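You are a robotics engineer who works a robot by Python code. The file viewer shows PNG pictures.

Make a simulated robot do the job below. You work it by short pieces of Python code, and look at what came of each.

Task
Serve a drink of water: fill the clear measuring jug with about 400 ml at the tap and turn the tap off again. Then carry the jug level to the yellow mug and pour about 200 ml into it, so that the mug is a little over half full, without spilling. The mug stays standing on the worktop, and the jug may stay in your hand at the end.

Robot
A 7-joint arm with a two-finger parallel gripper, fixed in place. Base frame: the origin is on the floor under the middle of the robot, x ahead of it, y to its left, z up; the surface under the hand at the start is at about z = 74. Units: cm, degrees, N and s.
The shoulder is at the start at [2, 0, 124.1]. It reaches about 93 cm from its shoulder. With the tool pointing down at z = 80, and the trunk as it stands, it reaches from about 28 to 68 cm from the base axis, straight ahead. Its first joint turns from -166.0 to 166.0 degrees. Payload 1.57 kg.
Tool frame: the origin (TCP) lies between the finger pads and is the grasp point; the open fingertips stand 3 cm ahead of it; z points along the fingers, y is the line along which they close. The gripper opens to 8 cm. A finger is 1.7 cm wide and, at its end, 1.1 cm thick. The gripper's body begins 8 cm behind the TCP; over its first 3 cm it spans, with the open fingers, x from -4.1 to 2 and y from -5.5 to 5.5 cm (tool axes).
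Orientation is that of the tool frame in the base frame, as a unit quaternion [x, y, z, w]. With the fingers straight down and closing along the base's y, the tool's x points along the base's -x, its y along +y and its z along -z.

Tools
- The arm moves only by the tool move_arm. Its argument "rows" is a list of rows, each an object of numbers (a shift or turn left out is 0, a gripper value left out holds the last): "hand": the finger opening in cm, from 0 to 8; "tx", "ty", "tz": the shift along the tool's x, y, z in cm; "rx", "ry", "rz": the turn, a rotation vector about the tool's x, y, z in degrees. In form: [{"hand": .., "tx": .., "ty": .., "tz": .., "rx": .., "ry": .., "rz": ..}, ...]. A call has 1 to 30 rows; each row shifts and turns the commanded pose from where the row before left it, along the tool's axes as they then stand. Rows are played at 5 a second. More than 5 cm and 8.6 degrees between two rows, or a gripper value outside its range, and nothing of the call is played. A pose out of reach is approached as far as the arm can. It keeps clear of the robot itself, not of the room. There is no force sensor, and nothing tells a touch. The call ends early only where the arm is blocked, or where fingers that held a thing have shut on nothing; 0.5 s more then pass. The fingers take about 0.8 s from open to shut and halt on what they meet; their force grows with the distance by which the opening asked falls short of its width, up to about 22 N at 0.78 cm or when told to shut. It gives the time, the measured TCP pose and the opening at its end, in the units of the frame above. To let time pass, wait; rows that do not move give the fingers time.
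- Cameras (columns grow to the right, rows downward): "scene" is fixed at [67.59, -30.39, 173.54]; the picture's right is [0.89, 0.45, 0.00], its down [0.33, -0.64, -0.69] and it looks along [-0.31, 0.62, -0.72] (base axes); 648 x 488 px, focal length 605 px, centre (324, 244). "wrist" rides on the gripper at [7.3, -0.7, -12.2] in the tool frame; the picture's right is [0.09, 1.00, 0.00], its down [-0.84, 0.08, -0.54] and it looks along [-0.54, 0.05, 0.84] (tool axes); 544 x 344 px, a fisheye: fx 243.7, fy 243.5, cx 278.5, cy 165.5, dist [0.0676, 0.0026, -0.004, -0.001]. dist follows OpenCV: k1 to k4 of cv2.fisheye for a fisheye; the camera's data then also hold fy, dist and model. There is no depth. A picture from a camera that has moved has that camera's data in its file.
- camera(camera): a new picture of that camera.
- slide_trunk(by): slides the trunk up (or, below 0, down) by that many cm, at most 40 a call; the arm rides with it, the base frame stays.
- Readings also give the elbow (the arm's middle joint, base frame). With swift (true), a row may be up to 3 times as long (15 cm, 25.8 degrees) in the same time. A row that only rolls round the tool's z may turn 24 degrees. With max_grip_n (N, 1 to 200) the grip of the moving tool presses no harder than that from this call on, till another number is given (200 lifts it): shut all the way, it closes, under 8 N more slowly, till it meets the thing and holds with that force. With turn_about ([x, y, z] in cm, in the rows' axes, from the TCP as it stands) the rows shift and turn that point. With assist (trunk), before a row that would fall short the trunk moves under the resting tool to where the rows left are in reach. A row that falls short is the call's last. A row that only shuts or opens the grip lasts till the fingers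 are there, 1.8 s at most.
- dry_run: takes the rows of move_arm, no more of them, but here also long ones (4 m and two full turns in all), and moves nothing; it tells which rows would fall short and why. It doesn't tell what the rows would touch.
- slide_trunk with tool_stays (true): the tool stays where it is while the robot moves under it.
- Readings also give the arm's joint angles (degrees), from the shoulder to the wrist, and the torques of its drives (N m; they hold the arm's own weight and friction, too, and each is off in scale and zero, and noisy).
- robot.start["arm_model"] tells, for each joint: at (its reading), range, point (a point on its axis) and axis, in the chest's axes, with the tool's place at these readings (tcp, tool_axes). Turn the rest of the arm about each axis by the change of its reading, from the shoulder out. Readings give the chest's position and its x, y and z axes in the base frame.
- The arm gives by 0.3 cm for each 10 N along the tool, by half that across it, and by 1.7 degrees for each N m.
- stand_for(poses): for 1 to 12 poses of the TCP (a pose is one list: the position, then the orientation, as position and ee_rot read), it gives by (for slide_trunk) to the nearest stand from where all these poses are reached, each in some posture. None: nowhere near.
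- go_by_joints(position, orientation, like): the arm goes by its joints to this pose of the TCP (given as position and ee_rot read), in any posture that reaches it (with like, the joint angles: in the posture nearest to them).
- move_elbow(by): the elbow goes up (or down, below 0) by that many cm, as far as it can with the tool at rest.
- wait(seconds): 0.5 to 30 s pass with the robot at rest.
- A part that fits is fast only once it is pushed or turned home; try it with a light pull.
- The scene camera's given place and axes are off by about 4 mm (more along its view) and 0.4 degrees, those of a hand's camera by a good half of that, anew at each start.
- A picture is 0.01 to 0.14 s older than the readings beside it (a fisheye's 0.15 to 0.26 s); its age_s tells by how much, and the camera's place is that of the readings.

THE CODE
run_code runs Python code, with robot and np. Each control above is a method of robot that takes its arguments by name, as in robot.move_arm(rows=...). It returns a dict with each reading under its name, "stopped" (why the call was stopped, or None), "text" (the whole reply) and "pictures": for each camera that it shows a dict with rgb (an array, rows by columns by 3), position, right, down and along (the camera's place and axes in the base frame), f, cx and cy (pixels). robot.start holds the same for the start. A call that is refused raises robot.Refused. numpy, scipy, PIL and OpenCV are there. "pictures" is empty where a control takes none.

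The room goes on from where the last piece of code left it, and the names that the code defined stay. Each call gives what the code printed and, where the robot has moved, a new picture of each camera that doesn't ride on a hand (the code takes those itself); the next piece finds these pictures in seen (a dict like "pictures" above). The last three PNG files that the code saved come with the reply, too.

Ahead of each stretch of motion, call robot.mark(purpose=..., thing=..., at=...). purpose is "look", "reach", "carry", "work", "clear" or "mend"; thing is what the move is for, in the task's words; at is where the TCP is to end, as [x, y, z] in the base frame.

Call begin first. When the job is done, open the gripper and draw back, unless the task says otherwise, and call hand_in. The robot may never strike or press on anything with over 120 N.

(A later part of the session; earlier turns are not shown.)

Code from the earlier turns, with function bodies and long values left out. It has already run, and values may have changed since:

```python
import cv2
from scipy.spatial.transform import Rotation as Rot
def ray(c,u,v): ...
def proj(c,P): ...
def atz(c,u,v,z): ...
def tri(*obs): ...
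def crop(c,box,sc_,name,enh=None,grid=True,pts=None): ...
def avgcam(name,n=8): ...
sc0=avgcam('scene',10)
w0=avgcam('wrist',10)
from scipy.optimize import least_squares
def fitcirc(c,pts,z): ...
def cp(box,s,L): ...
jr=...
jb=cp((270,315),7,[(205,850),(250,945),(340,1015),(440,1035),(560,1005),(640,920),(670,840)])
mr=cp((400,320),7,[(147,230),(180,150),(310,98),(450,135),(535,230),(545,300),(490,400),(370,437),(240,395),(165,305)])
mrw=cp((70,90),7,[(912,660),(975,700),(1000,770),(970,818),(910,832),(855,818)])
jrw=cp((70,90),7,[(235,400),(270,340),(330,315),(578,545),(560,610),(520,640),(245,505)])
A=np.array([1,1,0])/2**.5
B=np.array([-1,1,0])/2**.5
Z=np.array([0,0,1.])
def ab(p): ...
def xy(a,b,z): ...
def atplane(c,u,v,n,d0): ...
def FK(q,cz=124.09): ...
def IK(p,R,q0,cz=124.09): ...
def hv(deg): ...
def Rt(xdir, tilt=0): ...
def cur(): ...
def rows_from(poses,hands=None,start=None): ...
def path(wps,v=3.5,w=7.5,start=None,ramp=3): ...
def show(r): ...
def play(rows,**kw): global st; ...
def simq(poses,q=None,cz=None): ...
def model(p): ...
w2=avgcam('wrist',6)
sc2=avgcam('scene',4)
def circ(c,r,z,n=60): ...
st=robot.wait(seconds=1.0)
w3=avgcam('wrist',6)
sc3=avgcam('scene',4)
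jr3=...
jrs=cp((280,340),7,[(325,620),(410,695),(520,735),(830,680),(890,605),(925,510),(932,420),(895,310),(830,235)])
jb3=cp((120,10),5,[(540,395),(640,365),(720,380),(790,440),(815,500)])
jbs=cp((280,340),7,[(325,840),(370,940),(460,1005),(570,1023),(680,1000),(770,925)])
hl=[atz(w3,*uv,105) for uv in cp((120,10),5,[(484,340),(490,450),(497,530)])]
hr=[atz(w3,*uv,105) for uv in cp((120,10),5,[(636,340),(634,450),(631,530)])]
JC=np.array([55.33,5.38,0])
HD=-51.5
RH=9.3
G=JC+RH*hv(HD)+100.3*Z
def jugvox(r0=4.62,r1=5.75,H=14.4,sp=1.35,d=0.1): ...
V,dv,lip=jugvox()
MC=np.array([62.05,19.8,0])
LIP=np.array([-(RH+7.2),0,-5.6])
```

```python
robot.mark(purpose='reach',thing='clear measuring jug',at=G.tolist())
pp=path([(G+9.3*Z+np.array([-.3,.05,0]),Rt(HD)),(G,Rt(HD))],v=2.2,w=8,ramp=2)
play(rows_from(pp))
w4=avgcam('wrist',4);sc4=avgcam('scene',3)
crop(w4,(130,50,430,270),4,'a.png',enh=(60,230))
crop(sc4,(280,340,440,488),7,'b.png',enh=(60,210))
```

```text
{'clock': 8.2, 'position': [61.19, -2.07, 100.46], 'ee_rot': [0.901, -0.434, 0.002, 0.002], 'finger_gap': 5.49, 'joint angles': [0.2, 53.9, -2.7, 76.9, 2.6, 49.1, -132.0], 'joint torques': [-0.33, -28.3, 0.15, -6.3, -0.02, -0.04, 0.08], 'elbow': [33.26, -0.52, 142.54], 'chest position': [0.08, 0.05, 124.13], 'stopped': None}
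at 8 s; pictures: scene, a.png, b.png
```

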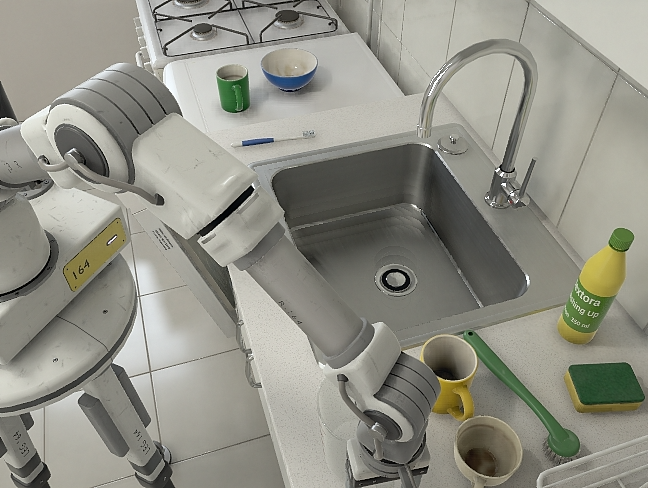

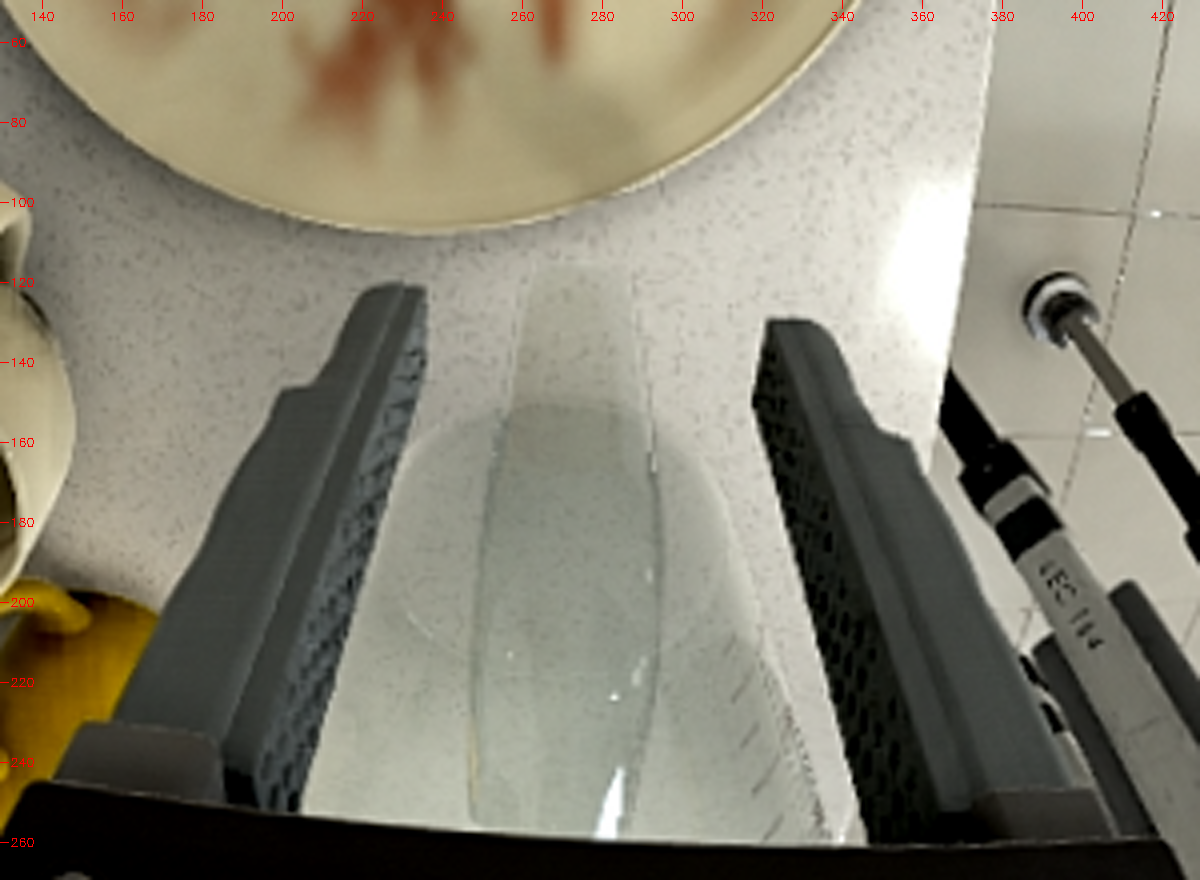

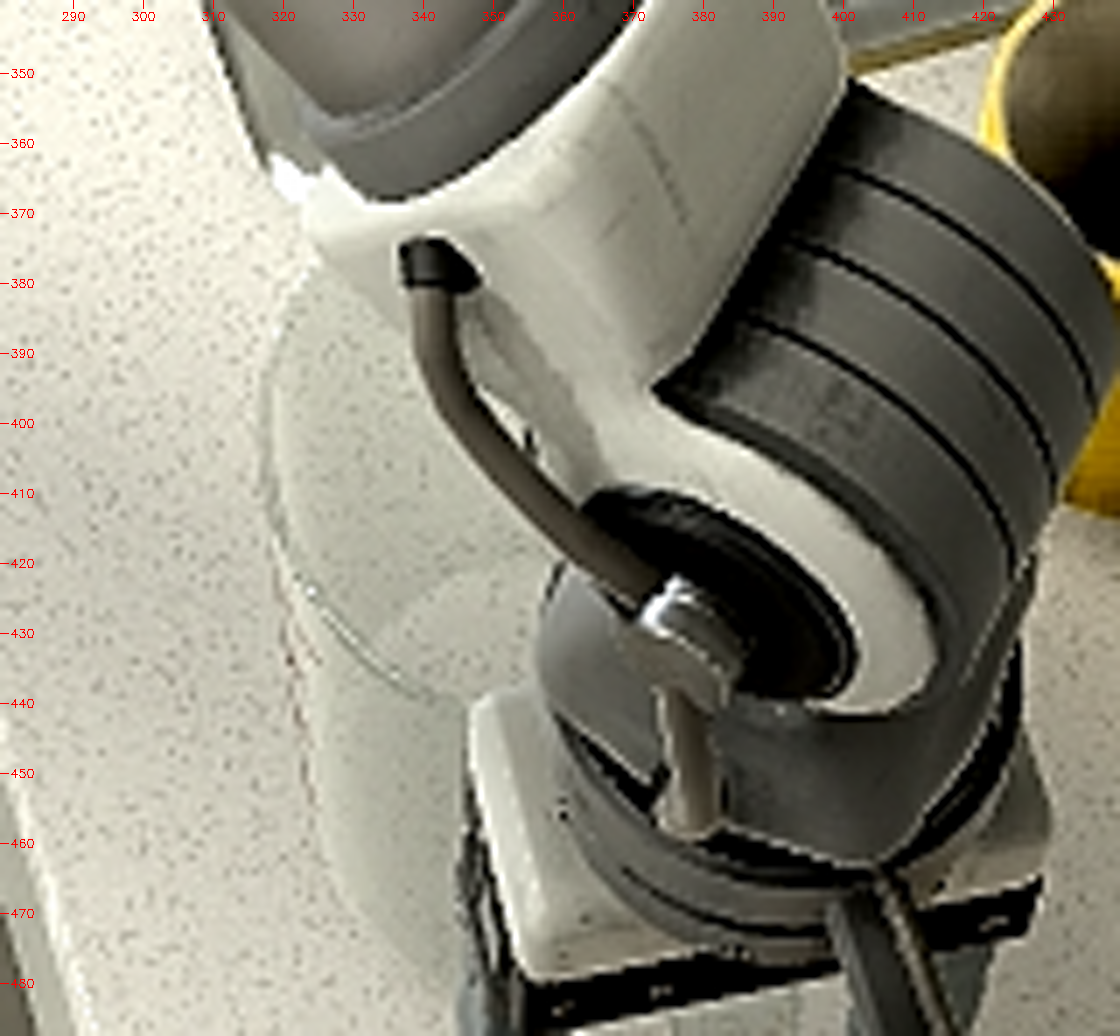

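```python
play([{'hand':0}])
w5=avgcam('wrist',4);sc5=avgcam('scene',3)
Gp,GR=cur()
crop(w5,(180,100,380,270),6,'a.png',enh=(100,230))
```

```text
{'clock': 8.9, 'position': [61.18, -2.07, 100.49], 'ee_rot': [0.901, -0.434, 0.002, 0.002], 'finger_gap': 2.18, 'joint angles': [0.2, 53.9, -2.7, 76.9, 2.5, 49.1, -131.9], 'joint torques': [-0.32, -26.89, -0.54, -5.97, 0.01, -0.05, 0.11], 'elbow': [33.26, -0.52, 142.54], 'chest position': [0.07, 0.05, 124.13], 'stopped': None}
at 9 s; pictures: scene, a.png
```

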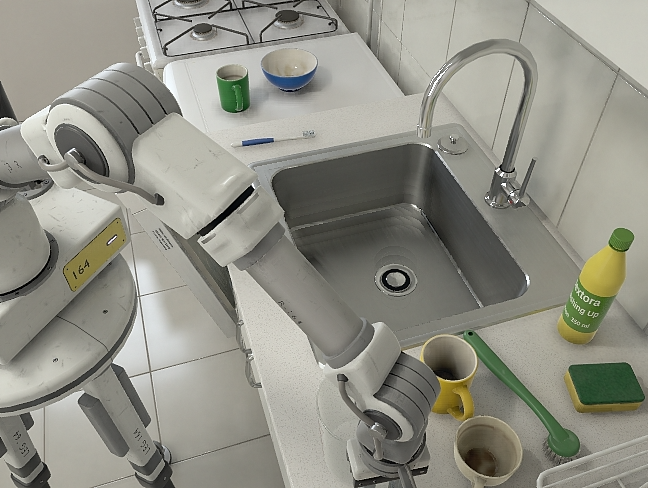

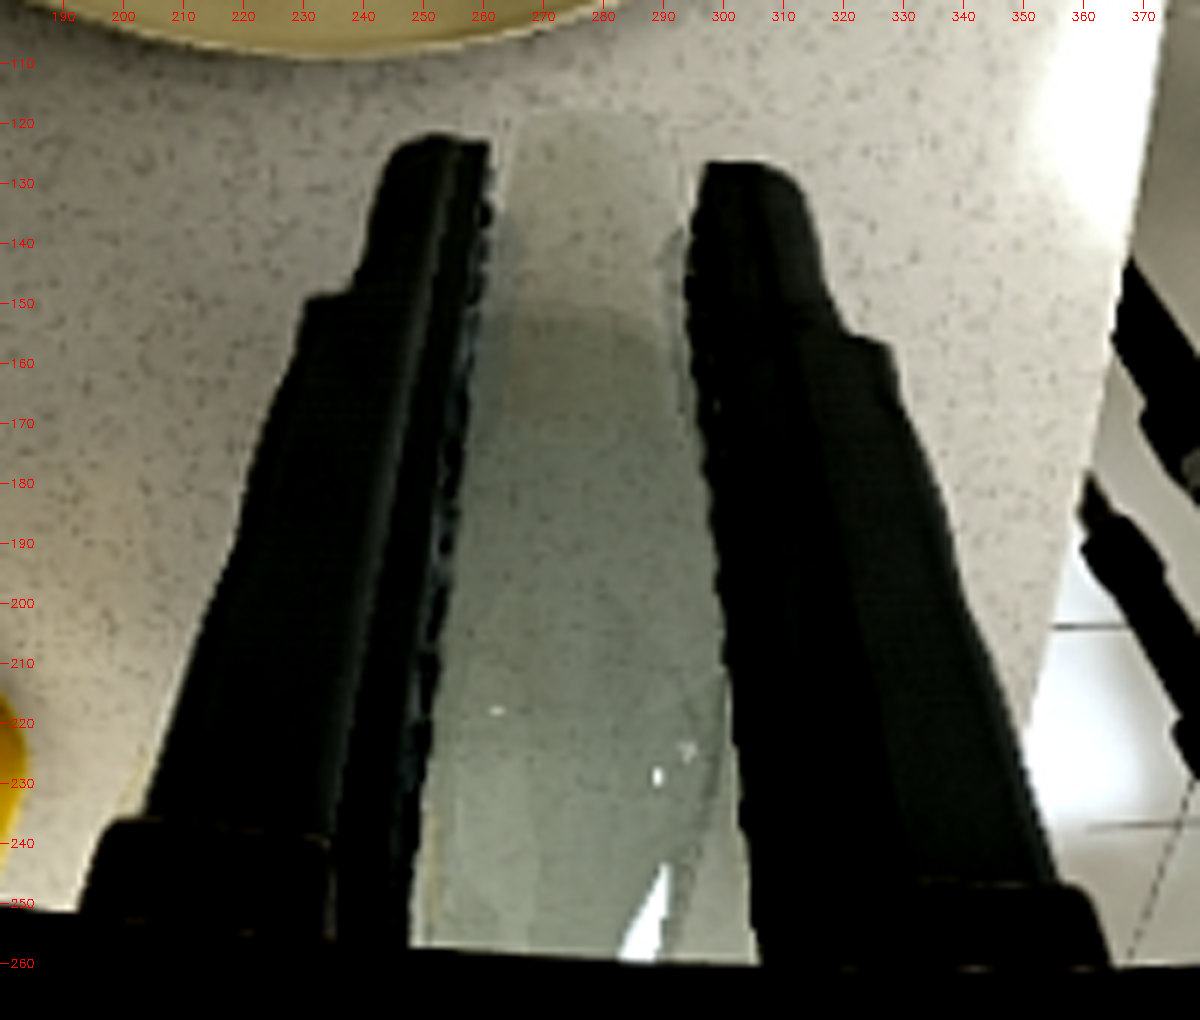

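```python
RH=9.47;GZ=100.49-91.2
def jugpose(c,zb,hd): return (np.array([c[0],c[1],0])+RH*hv(hd)+Z*(zb+GZ),Rt(hd))
SJ=xy(68.8,5.9,0)
wp=[jugpose(JC+[-.3,.3,0],94,-52),jugpose([48,14],96,-72),jugpose(xy(60,-3,0),95,-120),jugpose(xy(66,4.5,0),85,-135),jugpose(SJ,76.2,-135)]
pp=path(wp,v=3.6,w=7.5)
print(len(pp));rows=rows_from(pp);print(robot.dry_run(rows=rows)['text'])
for p,R in pp:
    c=p+R.apply([-RH,0,GZ]);print(ab(c),ab(p)[:2],round(np.linalg.norm((c-MC)[:2]),1))
```

```text
22
every row is in reach
[ 42.86 -35.27  92.33] [ 41.8  -44.65] 16.0
[ 42.95 -34.42  94.4 ] [ 41.68 -43.81] 15.6
[ 42.95 -31.34  95.32] [ 40.81 -40.57] 15.0
[ 43.05 -28.23  95.75] [ 40.01 -37.2 ] 14.9
[ 43.48 -25.15  95.98] [ 39.52 -33.75] 15.2
[ 44.76 -22.18  95.99] [ 39.88 -30.29] 15.2
[ 46.49 -19.37  95.96] [ 40.76 -26.91] 15.5
[ 48.41 -16.73  95.9 ] [ 41.91 -23.62] 16.2
[ 50.42 -14.21  95.82] [ 43.26 -20.4 ] 17.4
[ 52.47 -11.79  95.72] [ 44.72 -17.23] 18.9
[54.52 -9.44 95.58] [ 46.28 -14.11] 20.7
[56.53 -7.14 95.42] [ 47.89 -11.02] 22.8
[58.49 -4.86 95.21] [49.53 -7.94] 25.0
[60.34 -2.56 94.9 ] [51.16 -4.87] 27.4
[61.95 -0.5  93.51] [52.6  -2.03] 29.7
[63.29  1.25 91.34] [53.86  0.38] 31.6
[64.49  2.78 88.78] [55.03  2.44] 33.3
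[65.64  4.13 85.93] [56.17  4.1 ] 34.9
[66.8   5.2  82.83] [57.33  5.2 ] 36.2
[67.86  5.79 79.56] [58.39  5.79] 37.0
[68.5   5.92 77.32] [59.03  5.92] 37.3
[68.8  5.9 76.2] [59.33  5.9 ] 37.4
at 9 s; pictures: scene
```

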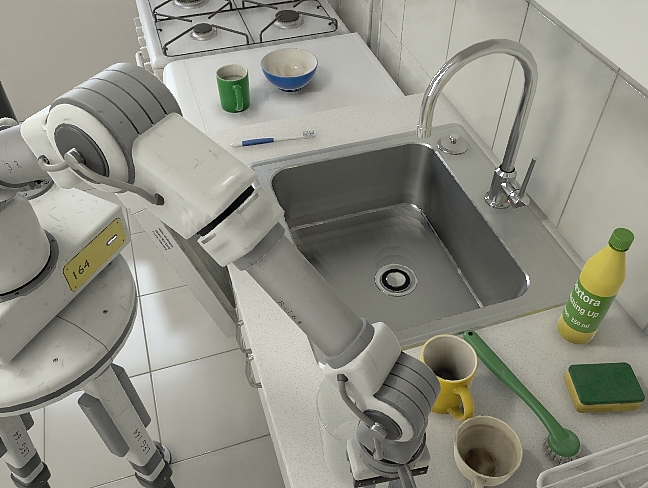

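```python
robot.mark(purpose='carry',thing='clear measuring jug',at=jugpose(SJ,74,-135)[0].tolist())
play(rows)
w6=avgcam('wrist',4);sc6=avgcam('scene',3)
crop(w6,(0,0,544,344),2,'w.png',grid=False)
crop(w6,(180,100,380,270),6,'a.png',enh=(30,180))
crop(sc6,(300,150,460,320),6,'b.png',enh=(30,160))
```

```text
{'clock': 13.8, 'position': [37.55, 46.78, 85.51], 'ee_rot': [-0.385, 0.923, 0.003, 0.004], 'finger_gap': 2.18, 'joint angles': [-62.4, 71.9, -16.7, 72.1, 25.9, 39.2, -8.7], 'joint torques': [-0.35, -30.63, -2.38, -5.2, 0.08, -0.08, -0.02], 'elbow': [18.93, 30.81, 132.1], 'chest position': [0.07, 0.05, 124.13], 'stopped': None}
at 14 s; pictures: scene, w.png, a.png, b.png
```

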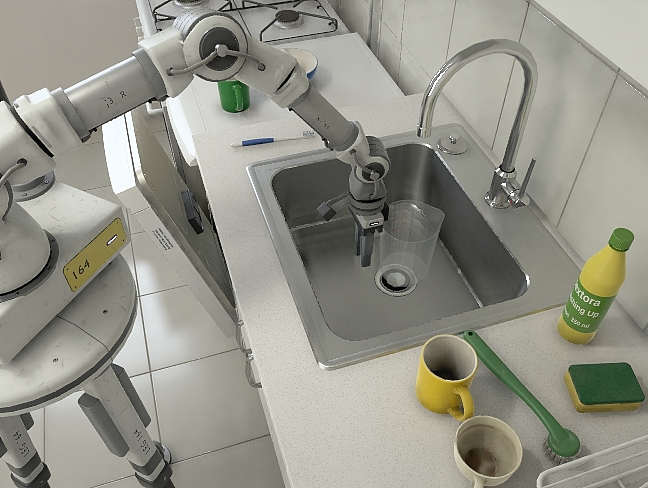

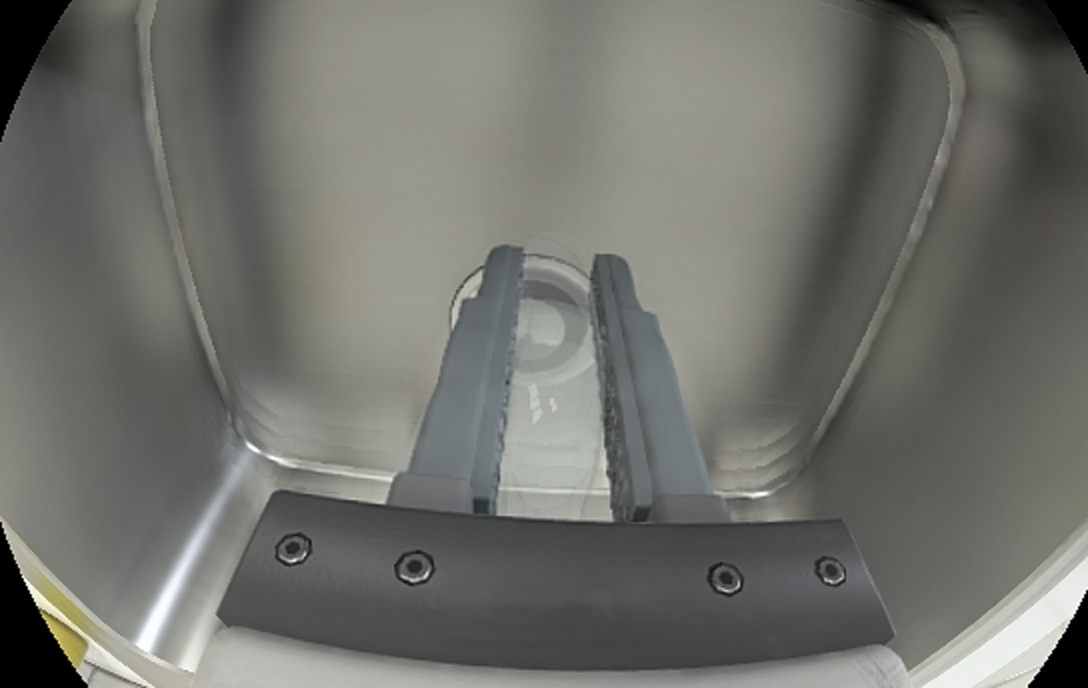

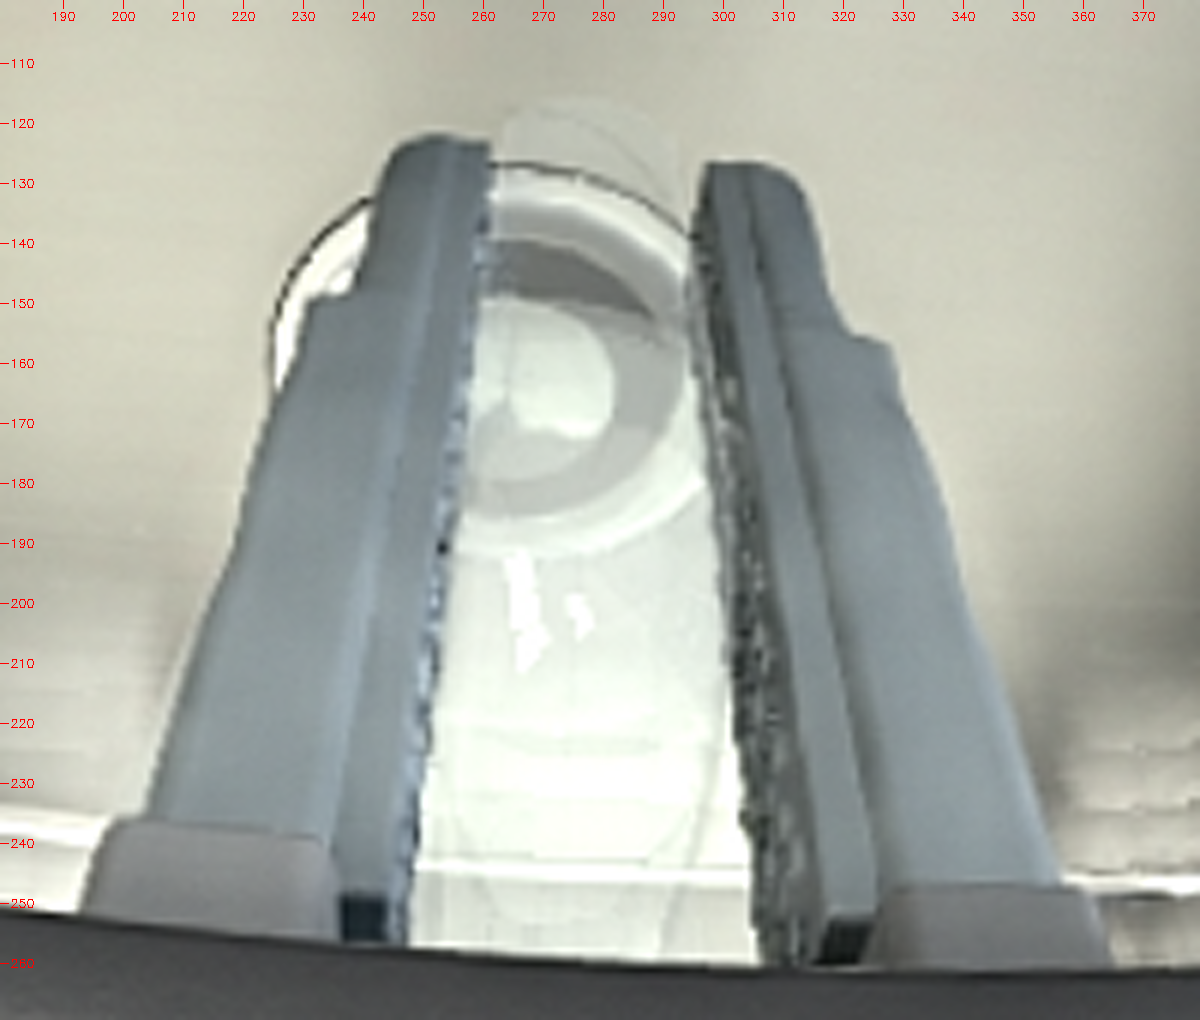

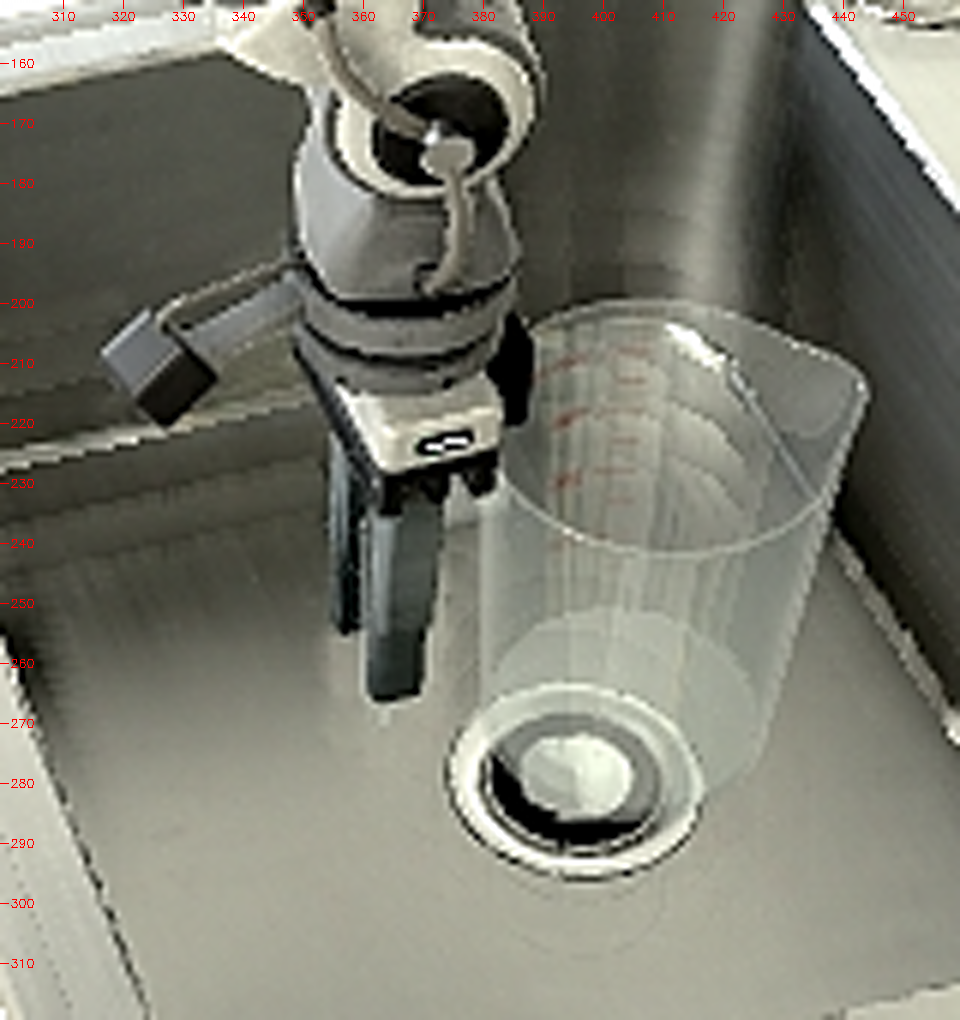

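```python
f6=cp((180,100),6,[(270,350),(300,255),(370,198),(500,161),(600,177),(685,228),(700,490),(620,545),(520,560)])
fs=cp((300,150),6,[(447,775),(475,712),(570,683),(660,710),(703,790),(675,850),(585,879),(490,850)])
f0=cp((180,0),5,[(650,485),(673,428),(728,408),(783,432),(806,485),(783,538),(728,558),(672,537)])
for z in (73.5,74,74.5,75,75.5): print(z,fitcirc(w6,f6,z)[0],fitcirc(sc6,fs,z)[0],fitcirc(w0,f0,z)[0])
p,R=cur()
def jugpts(p,R,ro=5.97,rb=4.85,H=14.7):
    return np.vstack([p+R.apply(circ([-RH,0],ro,GZ-H)),p+R.apply(circ([-RH,0],rb,GZ)),[p+R.apply([-RH-7.3,0,GZ-H])]])
tips=[p+R.apply([x,y,3]) for x in (-.6,.6) for y in (-2.2,1.1)]
crop(sc6,(340,190,460,310),8,'b.png',enh=(30,160),pts=proj(sc6,np.vstack([tips,jugpts(p,R)])))
```

```text
73.5 [43.84 51.7   4.67] [42.97 52.79  4.66] [43.79 51.52  4.73]
74 [43.61 51.48  4.57] [43.1  52.37  4.64] [43.65 51.4   4.7 ]
74.5 [43.38 51.25  4.47] [43.22 51.95  4.62] [43.52 51.29  4.67]
75 [43.16 51.02  4.38] [43.34 51.54  4.59] [43.38 51.18  4.63]
75.5 [42.93 50.8   4.28] [43.47 51.12  4.57] [43.24 51.06  4.6 ]
at 14 s; pictures: b.png
```

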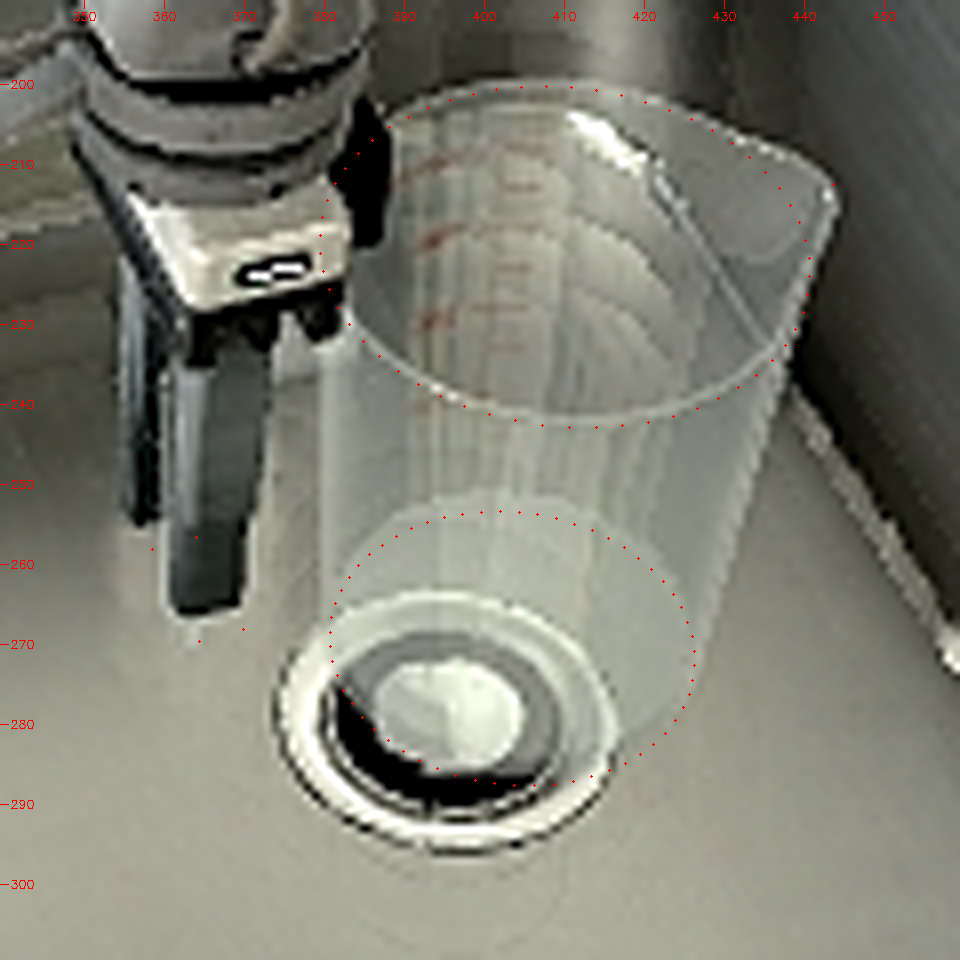

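```python
def adj(c,d):
    M=np.c_[c['right'],c['down'],c['along']];c2={k:v for k,v in c.items()}
    c2['position']=np.array(c['position'])+M@d[:3];M2=M@Rot.from_rotvec(np.radians(d[3:])).as_matrix()
    c2['right'],c2['down'],c2['along']=M2.T;return c2
mr3=cp((0,0),3,[(322,555),(340,518),(380,513),(440,540),(485,595),(483,635),(440,651),(380,633),(338,595)])
p6,R6=cur();p3=np.array([56.0,-0.86,110.24]);R3=Rot.from_quat([0.893,-0.449,-0.004,0.0])
rim6=cp((340,190),8,[(400,118),(470,88),(545,79),(640,92),(770,345),(690,400),(580,423),(470,405),(380,352)])
base6=cp((340,190),8,[(696,670),(670,725),(620,763),(560,780),(480,777),(400,735)])
PT=[[('s',564,442),('0',204,226),('3',62.5,89)],[('s',321,368),('0',183.5,108),('3',266,198.5)],[('s',453.5,136.5),('0',438.5,137)],[('s',469.5,333),('0',247.5,182)],[('s',510,201.3),('3',99.8,276)],[('s',534.3,158.3),('3',75.8,309.5)]]
def unpack(x):
    S=adj(sc0,x[0:6]);W0=adj(w0,x[6:12]+x[12:18]);W3=adj(w3,x[6:12]+x[18:24]);W6=adj(w6,x[6:12]+x[24:30]);return S,W0,W3,W6
def cres(c,pts,cen,r,z):
    out=[]
    for u,v in pts:
        P=atz(c,u,v,z);d=P[:2]-cen;Q=np.r_[cen+d/np.linalg.norm(d)*r,z];t=np.r_[-d[1],d[0],0]*.01
        a=proj(c,[Q,Q+t]);tt=a[1]-a[0];tt/=np.linalg.norm(tt);e=a[0]-[u,v];out.append((e[0]*tt[1]-e[1]*tt[0])/.6)
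    return out
def res(x):
    S,W0,W3,W6=unpack(x);C={'s':S,'0':W0,'3':W3}
    zw,zr,ro,rb=x[30:34];j1=x[34:36];j2=x[36:38];m=x[38:42];f=x[42:46];j3=x[46:49]
    r=list(x[0:6]/[.4,.4,.7,.4,.4,.4])+list(x[6:12]/.25)+list(x[12:30]/np.tile([.15]*3+[.3]*3,3))
    r+=cres(S,jr,j1,ro,zr)+cres(W0,jrw,j1,ro,zr)+cres(S,jb,j1,rb,zw+.2)+cres(S,jrs,j2,ro,zr)+cres(W3,jr3,j2,ro,zr)+cres(S,jbs,j2,rb,zw+.2)+cres(W3,jb3,j2,rb,zw+.2)
    r+=cres(S,mr,m[:2],m[2],m[3])+cres(W0,mrw,m[:2],m[2],m[3])+cres(W3,mr3,m[:2],m[2],m[3])
    r+=cres(S,fs,f[:2],f[2],f[3])+cres(W0,f0,f[:2],f[2],f[3])+cres(W6,f6,f[:2],f[2],f[3])
    dz=p6[2]-Gp[2]+j3[2]
    r+=cres(S,rim6,j3[:2],ro,zr+dz)+cres(S,base6,j3[:2],rb,zw+.2+dz)+[j3[2]/.15]
    r+=list((j3[:2]-(p6+R6.apply(GR.inv().apply(np.r_[j2,100]-Gp)))[:2])/.3)
    r+=list((proj(S,p6+R6.apply([.6,-2.2,2.9]))[0]-[361.3,266.3])/1.2)+list((proj(S,p3+R3.apply([.7,2.85,2.9]))[0]-[323.3,451.5])/1.5)
    for i,o in enumerate(PT):
        for k,u,v in o: r+=list((proj(C[k],x[49+3*i:52+3*i])[0]-[u,v])/1.0)
    return np.array(r)
C0={'s':sc0,'0':w0,'3':w3}
x0=np.r_[np.zeros(30),91,105.8,6,4.85,50,7,55.3,5.4,62,20,4,101,43.6,51.5,4.6,74,SJ[:2],0,np.concatenate([tri(*[(C0[k],u,v) for k,u,v in o])[0] for o in PT])]
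r=least_squares(res,x0);x=r.x;sd=np.sqrt(np.diag(np.linalg.inv(r.jac.T@r.jac)))
print(np.sqrt(np.mean(r.fun**2)),np.abs(r.fun).max());print('scene',x[:6],'wrist',x[6:12]);print(x[30:49]);print(sd[30:49]);print([ab(q) for q in x[49:].reshape(-1,3)],sd[-6:])
DS=x[:6].copy();DW=x[6:12].copy();BA=x.copy()
S=adj(sc0,DS)
for z in (91,91.5):print('tap base',ab(atz(S,497.5,199,z)))
print('drain',ab(np.r_[x[42:44],x[45]]))
```

```text
0.7308119807907651 2.3082734369140647
scene [ 0.32 -0.02  0.24 -0.3   0.04  0.07] wrist [-0.05  0.08 -0.05 -0.08  0.01  0.18]
[ 90.98 105.84   5.98   4.84  50.46   6.93  55.39   5.61  62.32  19.76
   3.94 100.86  43.77  51.6    4.61  74.11  44.73  53.25  -0.06]
[0.27 0.22 0.03 0.05 0.11 0.12 0.11 0.11 0.1  0.12 0.03 0.23 0.14 0.2
 0.04 0.32 0.16 0.21 0.14]
[array([ 69.8 , -43.94,  93.97]), array([ 42.2 , -20.48,  91.18]), array([87.57, 24.75, 93.37]), array([ 66.79, -22.63,  92.62]), array([86.2 , -0.39, 96.45]), array([ 87.88,  -1.16, 106.86])] [0.23 0.89 0.65 0.22 0.75 0.48]
tap base [88.37  5.89 91.  ]
tap base [88.    5.43 91.5 ]
drain [67.44  5.54 74.11]
at 14 s; pictures: none, as the robot has not moved
```

```python
GZ=9.5;MC=np.array([62.32,19.76,0])
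p,R=cur()
pp=path([(np.r_[p[:2],83.45],Rt(-135))],v=0.9,ramp=2)
play(rows_from(pp))
sc7=avgcam('scene',4);w7=avgcam('wrist',3)
p,R=cur()
crop(sc7,(340,190,460,310),8,'b.png',enh=(30,160),pts=proj(S,jugpts(p,R,H=14.86)))
crop(w7,(180,100,380,270),6,'a.png',enh=(30,200))
```

```text
{'clock': 15.0, 'position': [37.61, 46.46, 83.58], 'ee_rot': [-0.382, 0.924, -0.003, -0.001], 'finger_gap': 2.18, 'joint angles': [-62.3, 74.7, -16.7, 70.0, 25.8, 39.1, -7.7], 'joint torques': [-0.31, -29.52, -2.31, -4.94, 0.09, -0.14, 0.06], 'elbow': [19.36, 31.0, 130.54], 'chest position': [0.07, 0.05, 124.14], 'stopped': None}
at 15 s; pictures: scene, b.png, a.png
```

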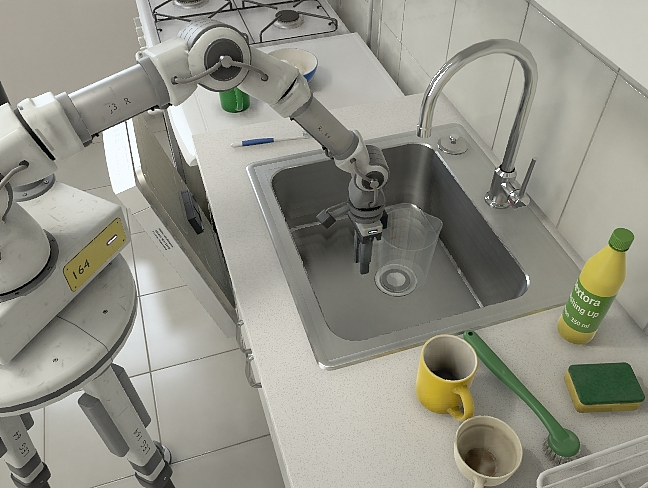

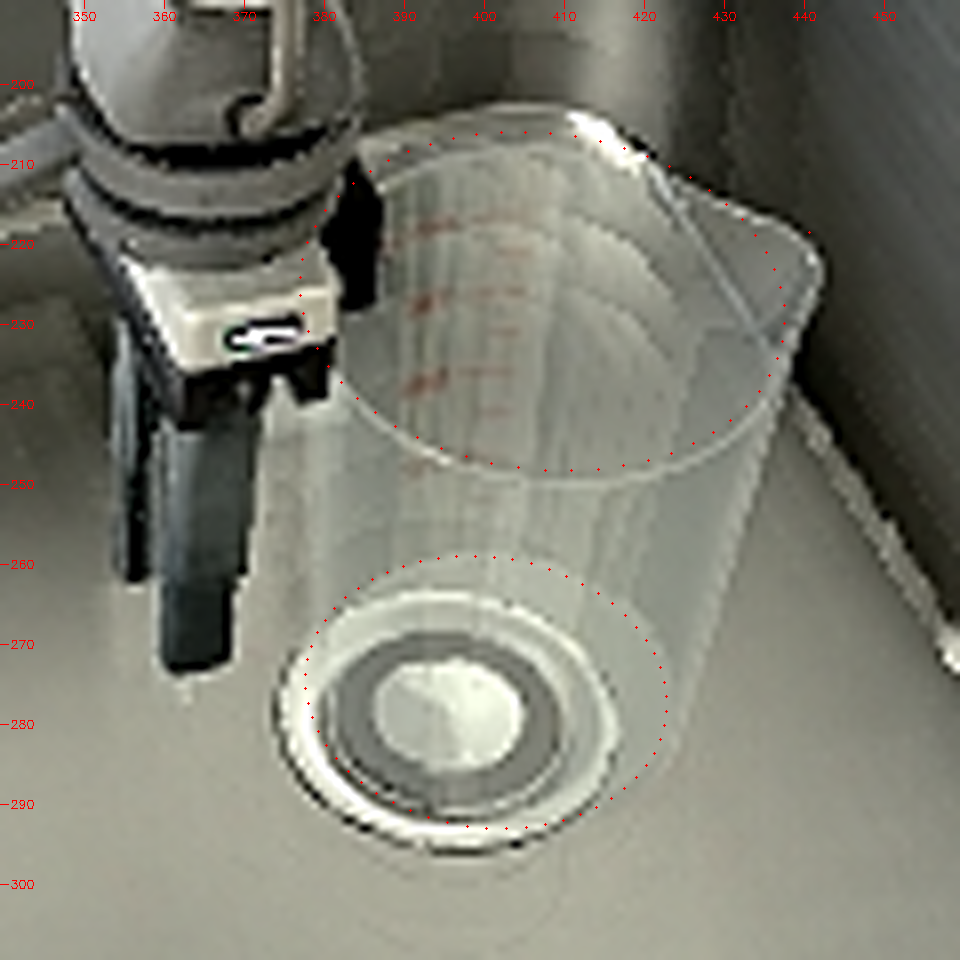

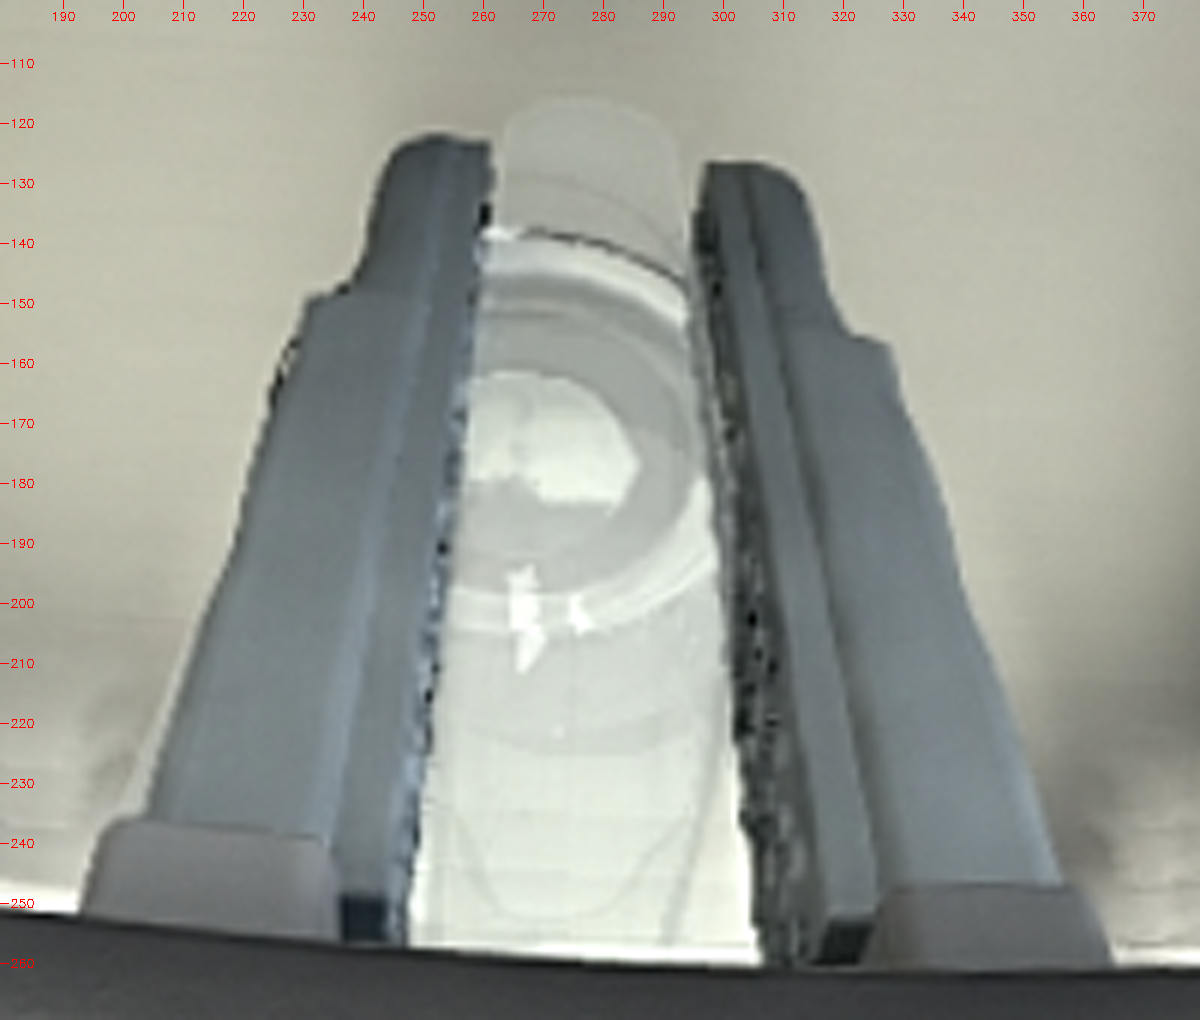

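```python
play([{'tz':0.4}])
P_,R_,_=FK(st['joint angles'],124.12);print(P_,R_.as_quat().round(4).tolist())
sc8=avgcam('scene',4);w8=avgcam('wrist',3)
def shift(a,b,box):
    x0,y0,x1,y1=box;g=lambda c:c['rgb'][y0:y1,x0:x1].mean(2).astype(np.float32)
    M=np.eye(2,3,dtype=np.float32);cc,M=cv2.findTransformECC(g(a),g(b),M,cv2.MOTION_TRANSLATION,(3,100,1e-6),None,1);return M[:,2],round(cc,2)
print('finger',shift(sc7,sc8,(350,250,374,280)),'jug spout',shift(sc7,sc8,(428,210,446,228)),'wrist',shift(sc7,sc8,(360,168,385,192)))
crop(w8,(180,100,380,270),6,'a.png',enh=(30,200))
```

```text
{'clock': 15.5, 'position': [37.68, 46.51, 83.4], 'ee_rot': [-0.381, 0.924, 0.0, 0.003], 'finger_gap': 2.18, 'joint angles': [-62.8, 74.8, -17.7, 70.1, 27.6, 39.0, -9.0], 'joint torques': [-0.5, -23.37, -2.3, -4.02, 0.08, -0.37, 0.13], 'elbow': [19.16, 31.31, 130.44], 'chest position': [-0.15, -0.09, 124.0], 'stopped': None}
[37.64 46.46 83.47] [-0.3823, 0.924, -0.0001, 0.0016]
finger (array([0.73, 0.06], dtype=float32), 0.97) jug spout (array([ 0.75, -0.15], dtype=float32), 0.96) wrist (array([-0.27,  0.69], dtype=float32), 0.93)
at 15 s; pictures: scene, a.png
```

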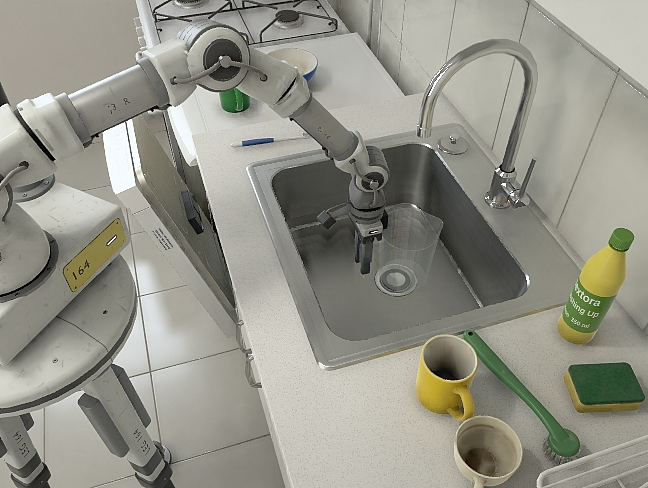

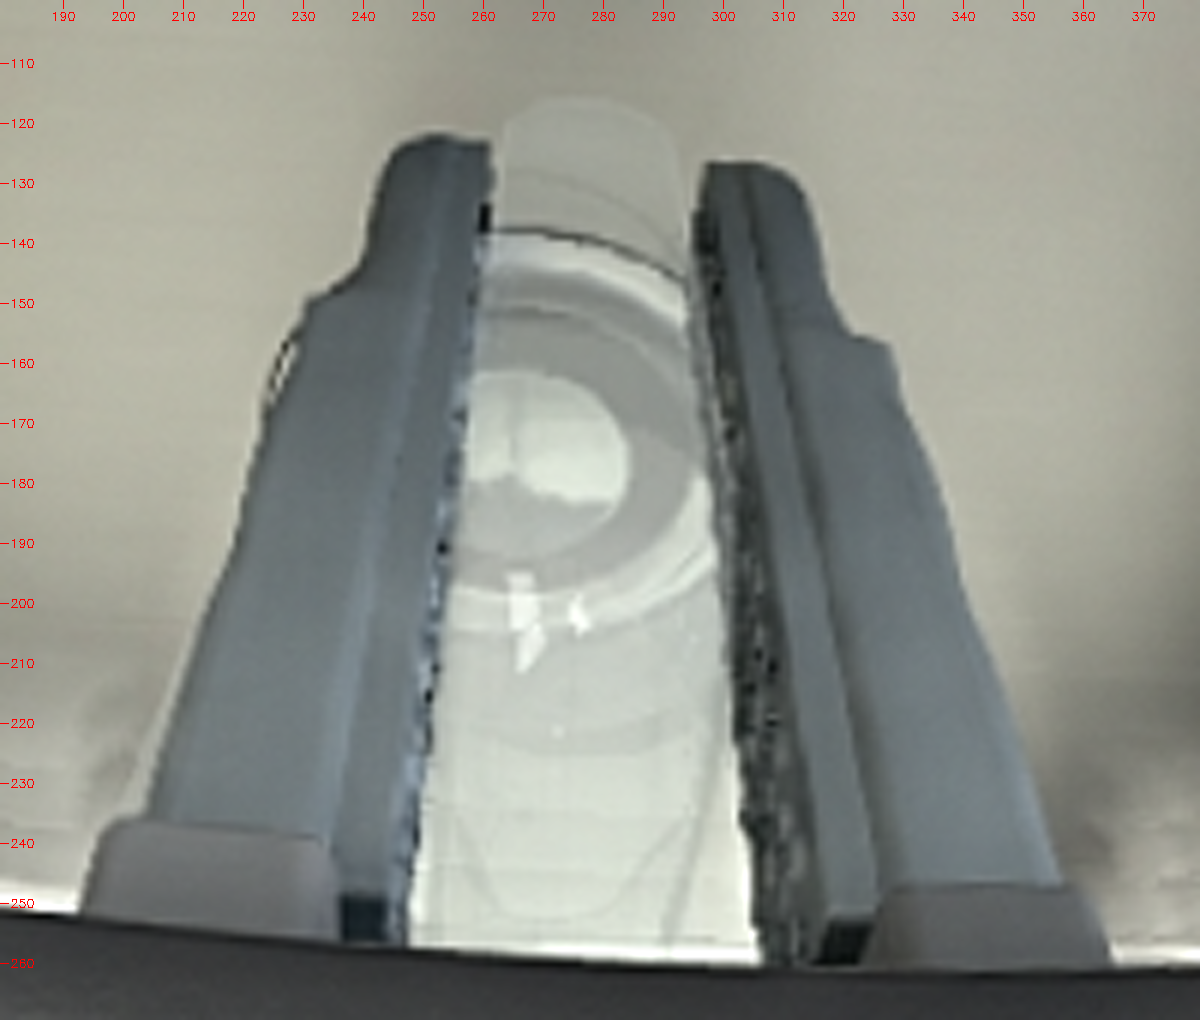

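```python
SetP=np.array([37.66,46.5,83.5])
TAP=np.array([xy(68.9,5.55,z) for z in np.linspace(111.5,117,8)]+[xy(88.1-9.6*(1-np.cos(t)),5.55,117+9.6*np.sin(t)) for t in np.linspace(0,np.pi,30)]+[xy(88.1,5.55,z) for z in np.linspace(92,117,25)])
def clear(q,cz=124.1):
    P,R,J=FK(q,cz);seg=lambda a,b:np.linspace(a,b,15)
    body=np.vstack([seg(J[4],J[5]),seg(J[5],P+R.apply([0,0,-9]))])
    return round(np.linalg.norm(body[:,None]-TAP[None],axis=2).min()-1.2,1)
RL=Rt(-135+18,57)
LV=xy(87.9,-1.0,105.0)
LG=LV-RL.apply([0,0,1.3])
appr=hv(45+18)
wp=[(SetP+Z*8-A*2.2,Rt(-135,2)),(xy(61,-2.5,101.5),Rt(-126,25)),(LG-appr*5.5,RL)]
pp=path(wp,v=3.5,w=7.5)
rows=[{'hand':4.2}]+rows_from(pp,hands=[4.2]*6+[3.2]*(len(pp)-6))
print(robot.dry_run(rows=rows+rows_from([(LG,RL),(LG-3*B,RL)],start=pp[-1]))['text'])
for (p,R),(q,e) in zip(pp+[(LG,RL)],simq(pp+[(LG,RL)])): print(ab(p),q.round(0),round(e,2),clear(q))
print(proj(S,[FK(q)[2][5],FK(q)[2][4],LG+RL.apply([7.3,0,-12.2])]))
```

```text
every row is in reach
[59.1   6.45 84.44] [-63.  73. -18.  72.  28.  39.  -9.] 0.0 9.7
[58.38  6.65 86.61] [-64.  69. -18.  77.  28.  38.  -9.] 0.0 9.9
[57.59  6.49 89.96] [-65.  64. -18.  82.  27.  37. -10.] 0.0 10.7
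[57.18  5.63 93.24] [-65.  58. -19.  87.  27.  36. -12.] 0.0 11.6
[57.62  3.69 96.03] [-62.  53. -17.  92.  27.  30. -17.] 0.0 12.3
[58.54  1.36 98.4 ] [-57.  49. -14.  96.  27.  24. -24.] 0.0 12.7
[ 59.87  -1.07 100.44] [-50.  45.  -7.  99.  27.  17. -32.] 0.0 13.1
[ 61.91  -3.25 102.06] [-39.  44.   3. 100.  27.  10. -40.] 0.0 13.5
[ 64.84  -4.49 103.35] [-29.  46.  13.  98.  25.   5. -45.] 0.0 13.1
[ 68.12  -4.9  104.3 ] [-23.  50.  21.  93.  23.   2. -49.] 0.0 12.2
[ 71.5   -4.81 104.96] [-20.  54.  27.  88.  20.   1. -51.] 0.0 11.3
[ 74.89  -4.41 105.39] [-18.  59.  31.  81.  18.   0. -54.] 0.0 10.6
[ 78.27  -3.79 105.63] [-18.  65.  35.  73.  16.   1. -56.] 0.0 10.5
[ 80.51  -3.3  105.7 ] [-19.  68.  37.  67.  15.   2. -58.] 0.0 10.8
[ 81.63  -3.04 105.71] [-20.  70.  38.  64.  14.   3. -58.] 0.0 10.9
[ 86.86  -1.34 105.71] [-31.  78.  29.  41.  14.  14. -51.] 0.0 10.9
[[463.13 147.81]
 [333.95 132.37]
 [471.31 194.86]]
at 15 s; pictures: scene
```

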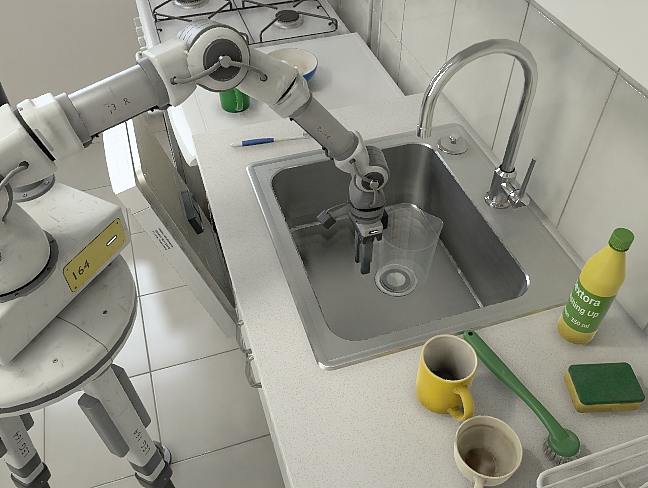

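```python
robot.mark(purpose='clear',thing='clear measuring jug',at=SetP.tolist())
play(rows[:1])
robot.mark(purpose='reach',thing='tap',at=LG.tolist())
play(rows_from(pp,hands=[4.2]*6+[3.4]*(len(pp)-6)))
sc9=avgcam('scene',8);w9=avgcam('wrist',4)
crop(w9,(0,0,544,344),2,'w.png',grid=False,pts=proj(adj(w9,DW),[LV,xy(87.9,-1.16,106.86),xy(86.2,-.39,96.45)]))
crop(sc9,(340,100,560,310),5,'b.png')
```

```text
{'clock': 16.0, 'position': [37.59, 46.47, 83.0], 'ee_rot': [-0.382, 0.924, -0.003, -0.002], 'finger_gap': 4.19, 'joint angles': [-63.0, 75.5, -18.0, 69.3, 27.4, 39.7, -8.4], 'joint torques': [-0.53, -28.7, -2.54, -4.97, -0.01, 0.07, 0.11], 'elbow': [19.19, 31.29, 129.64], 'chest position': [-0.11, -0.04, 123.99], 'stopped': None}
{'clock': 19.7, 'position': [59.96, 55.36, 105.85], 'ee_rot': [-0.457, 0.749, 0.25, 0.409], 'finger_gap': 3.39, 'joint angles': [-19.1, 70.4, 38.4, 64.4, 14.3, 2.8, -59.0], 'joint torques': [-0.02, -29.96, 6.68, -5.47, 0.03, -0.36, 0.03], 'elbow': [34.1, 13.4, 133.32], 'chest position': [-0.03, 0.07, 123.96], 'stopped': None}
at 20 s; pictures: scene, w.png, b.png
```

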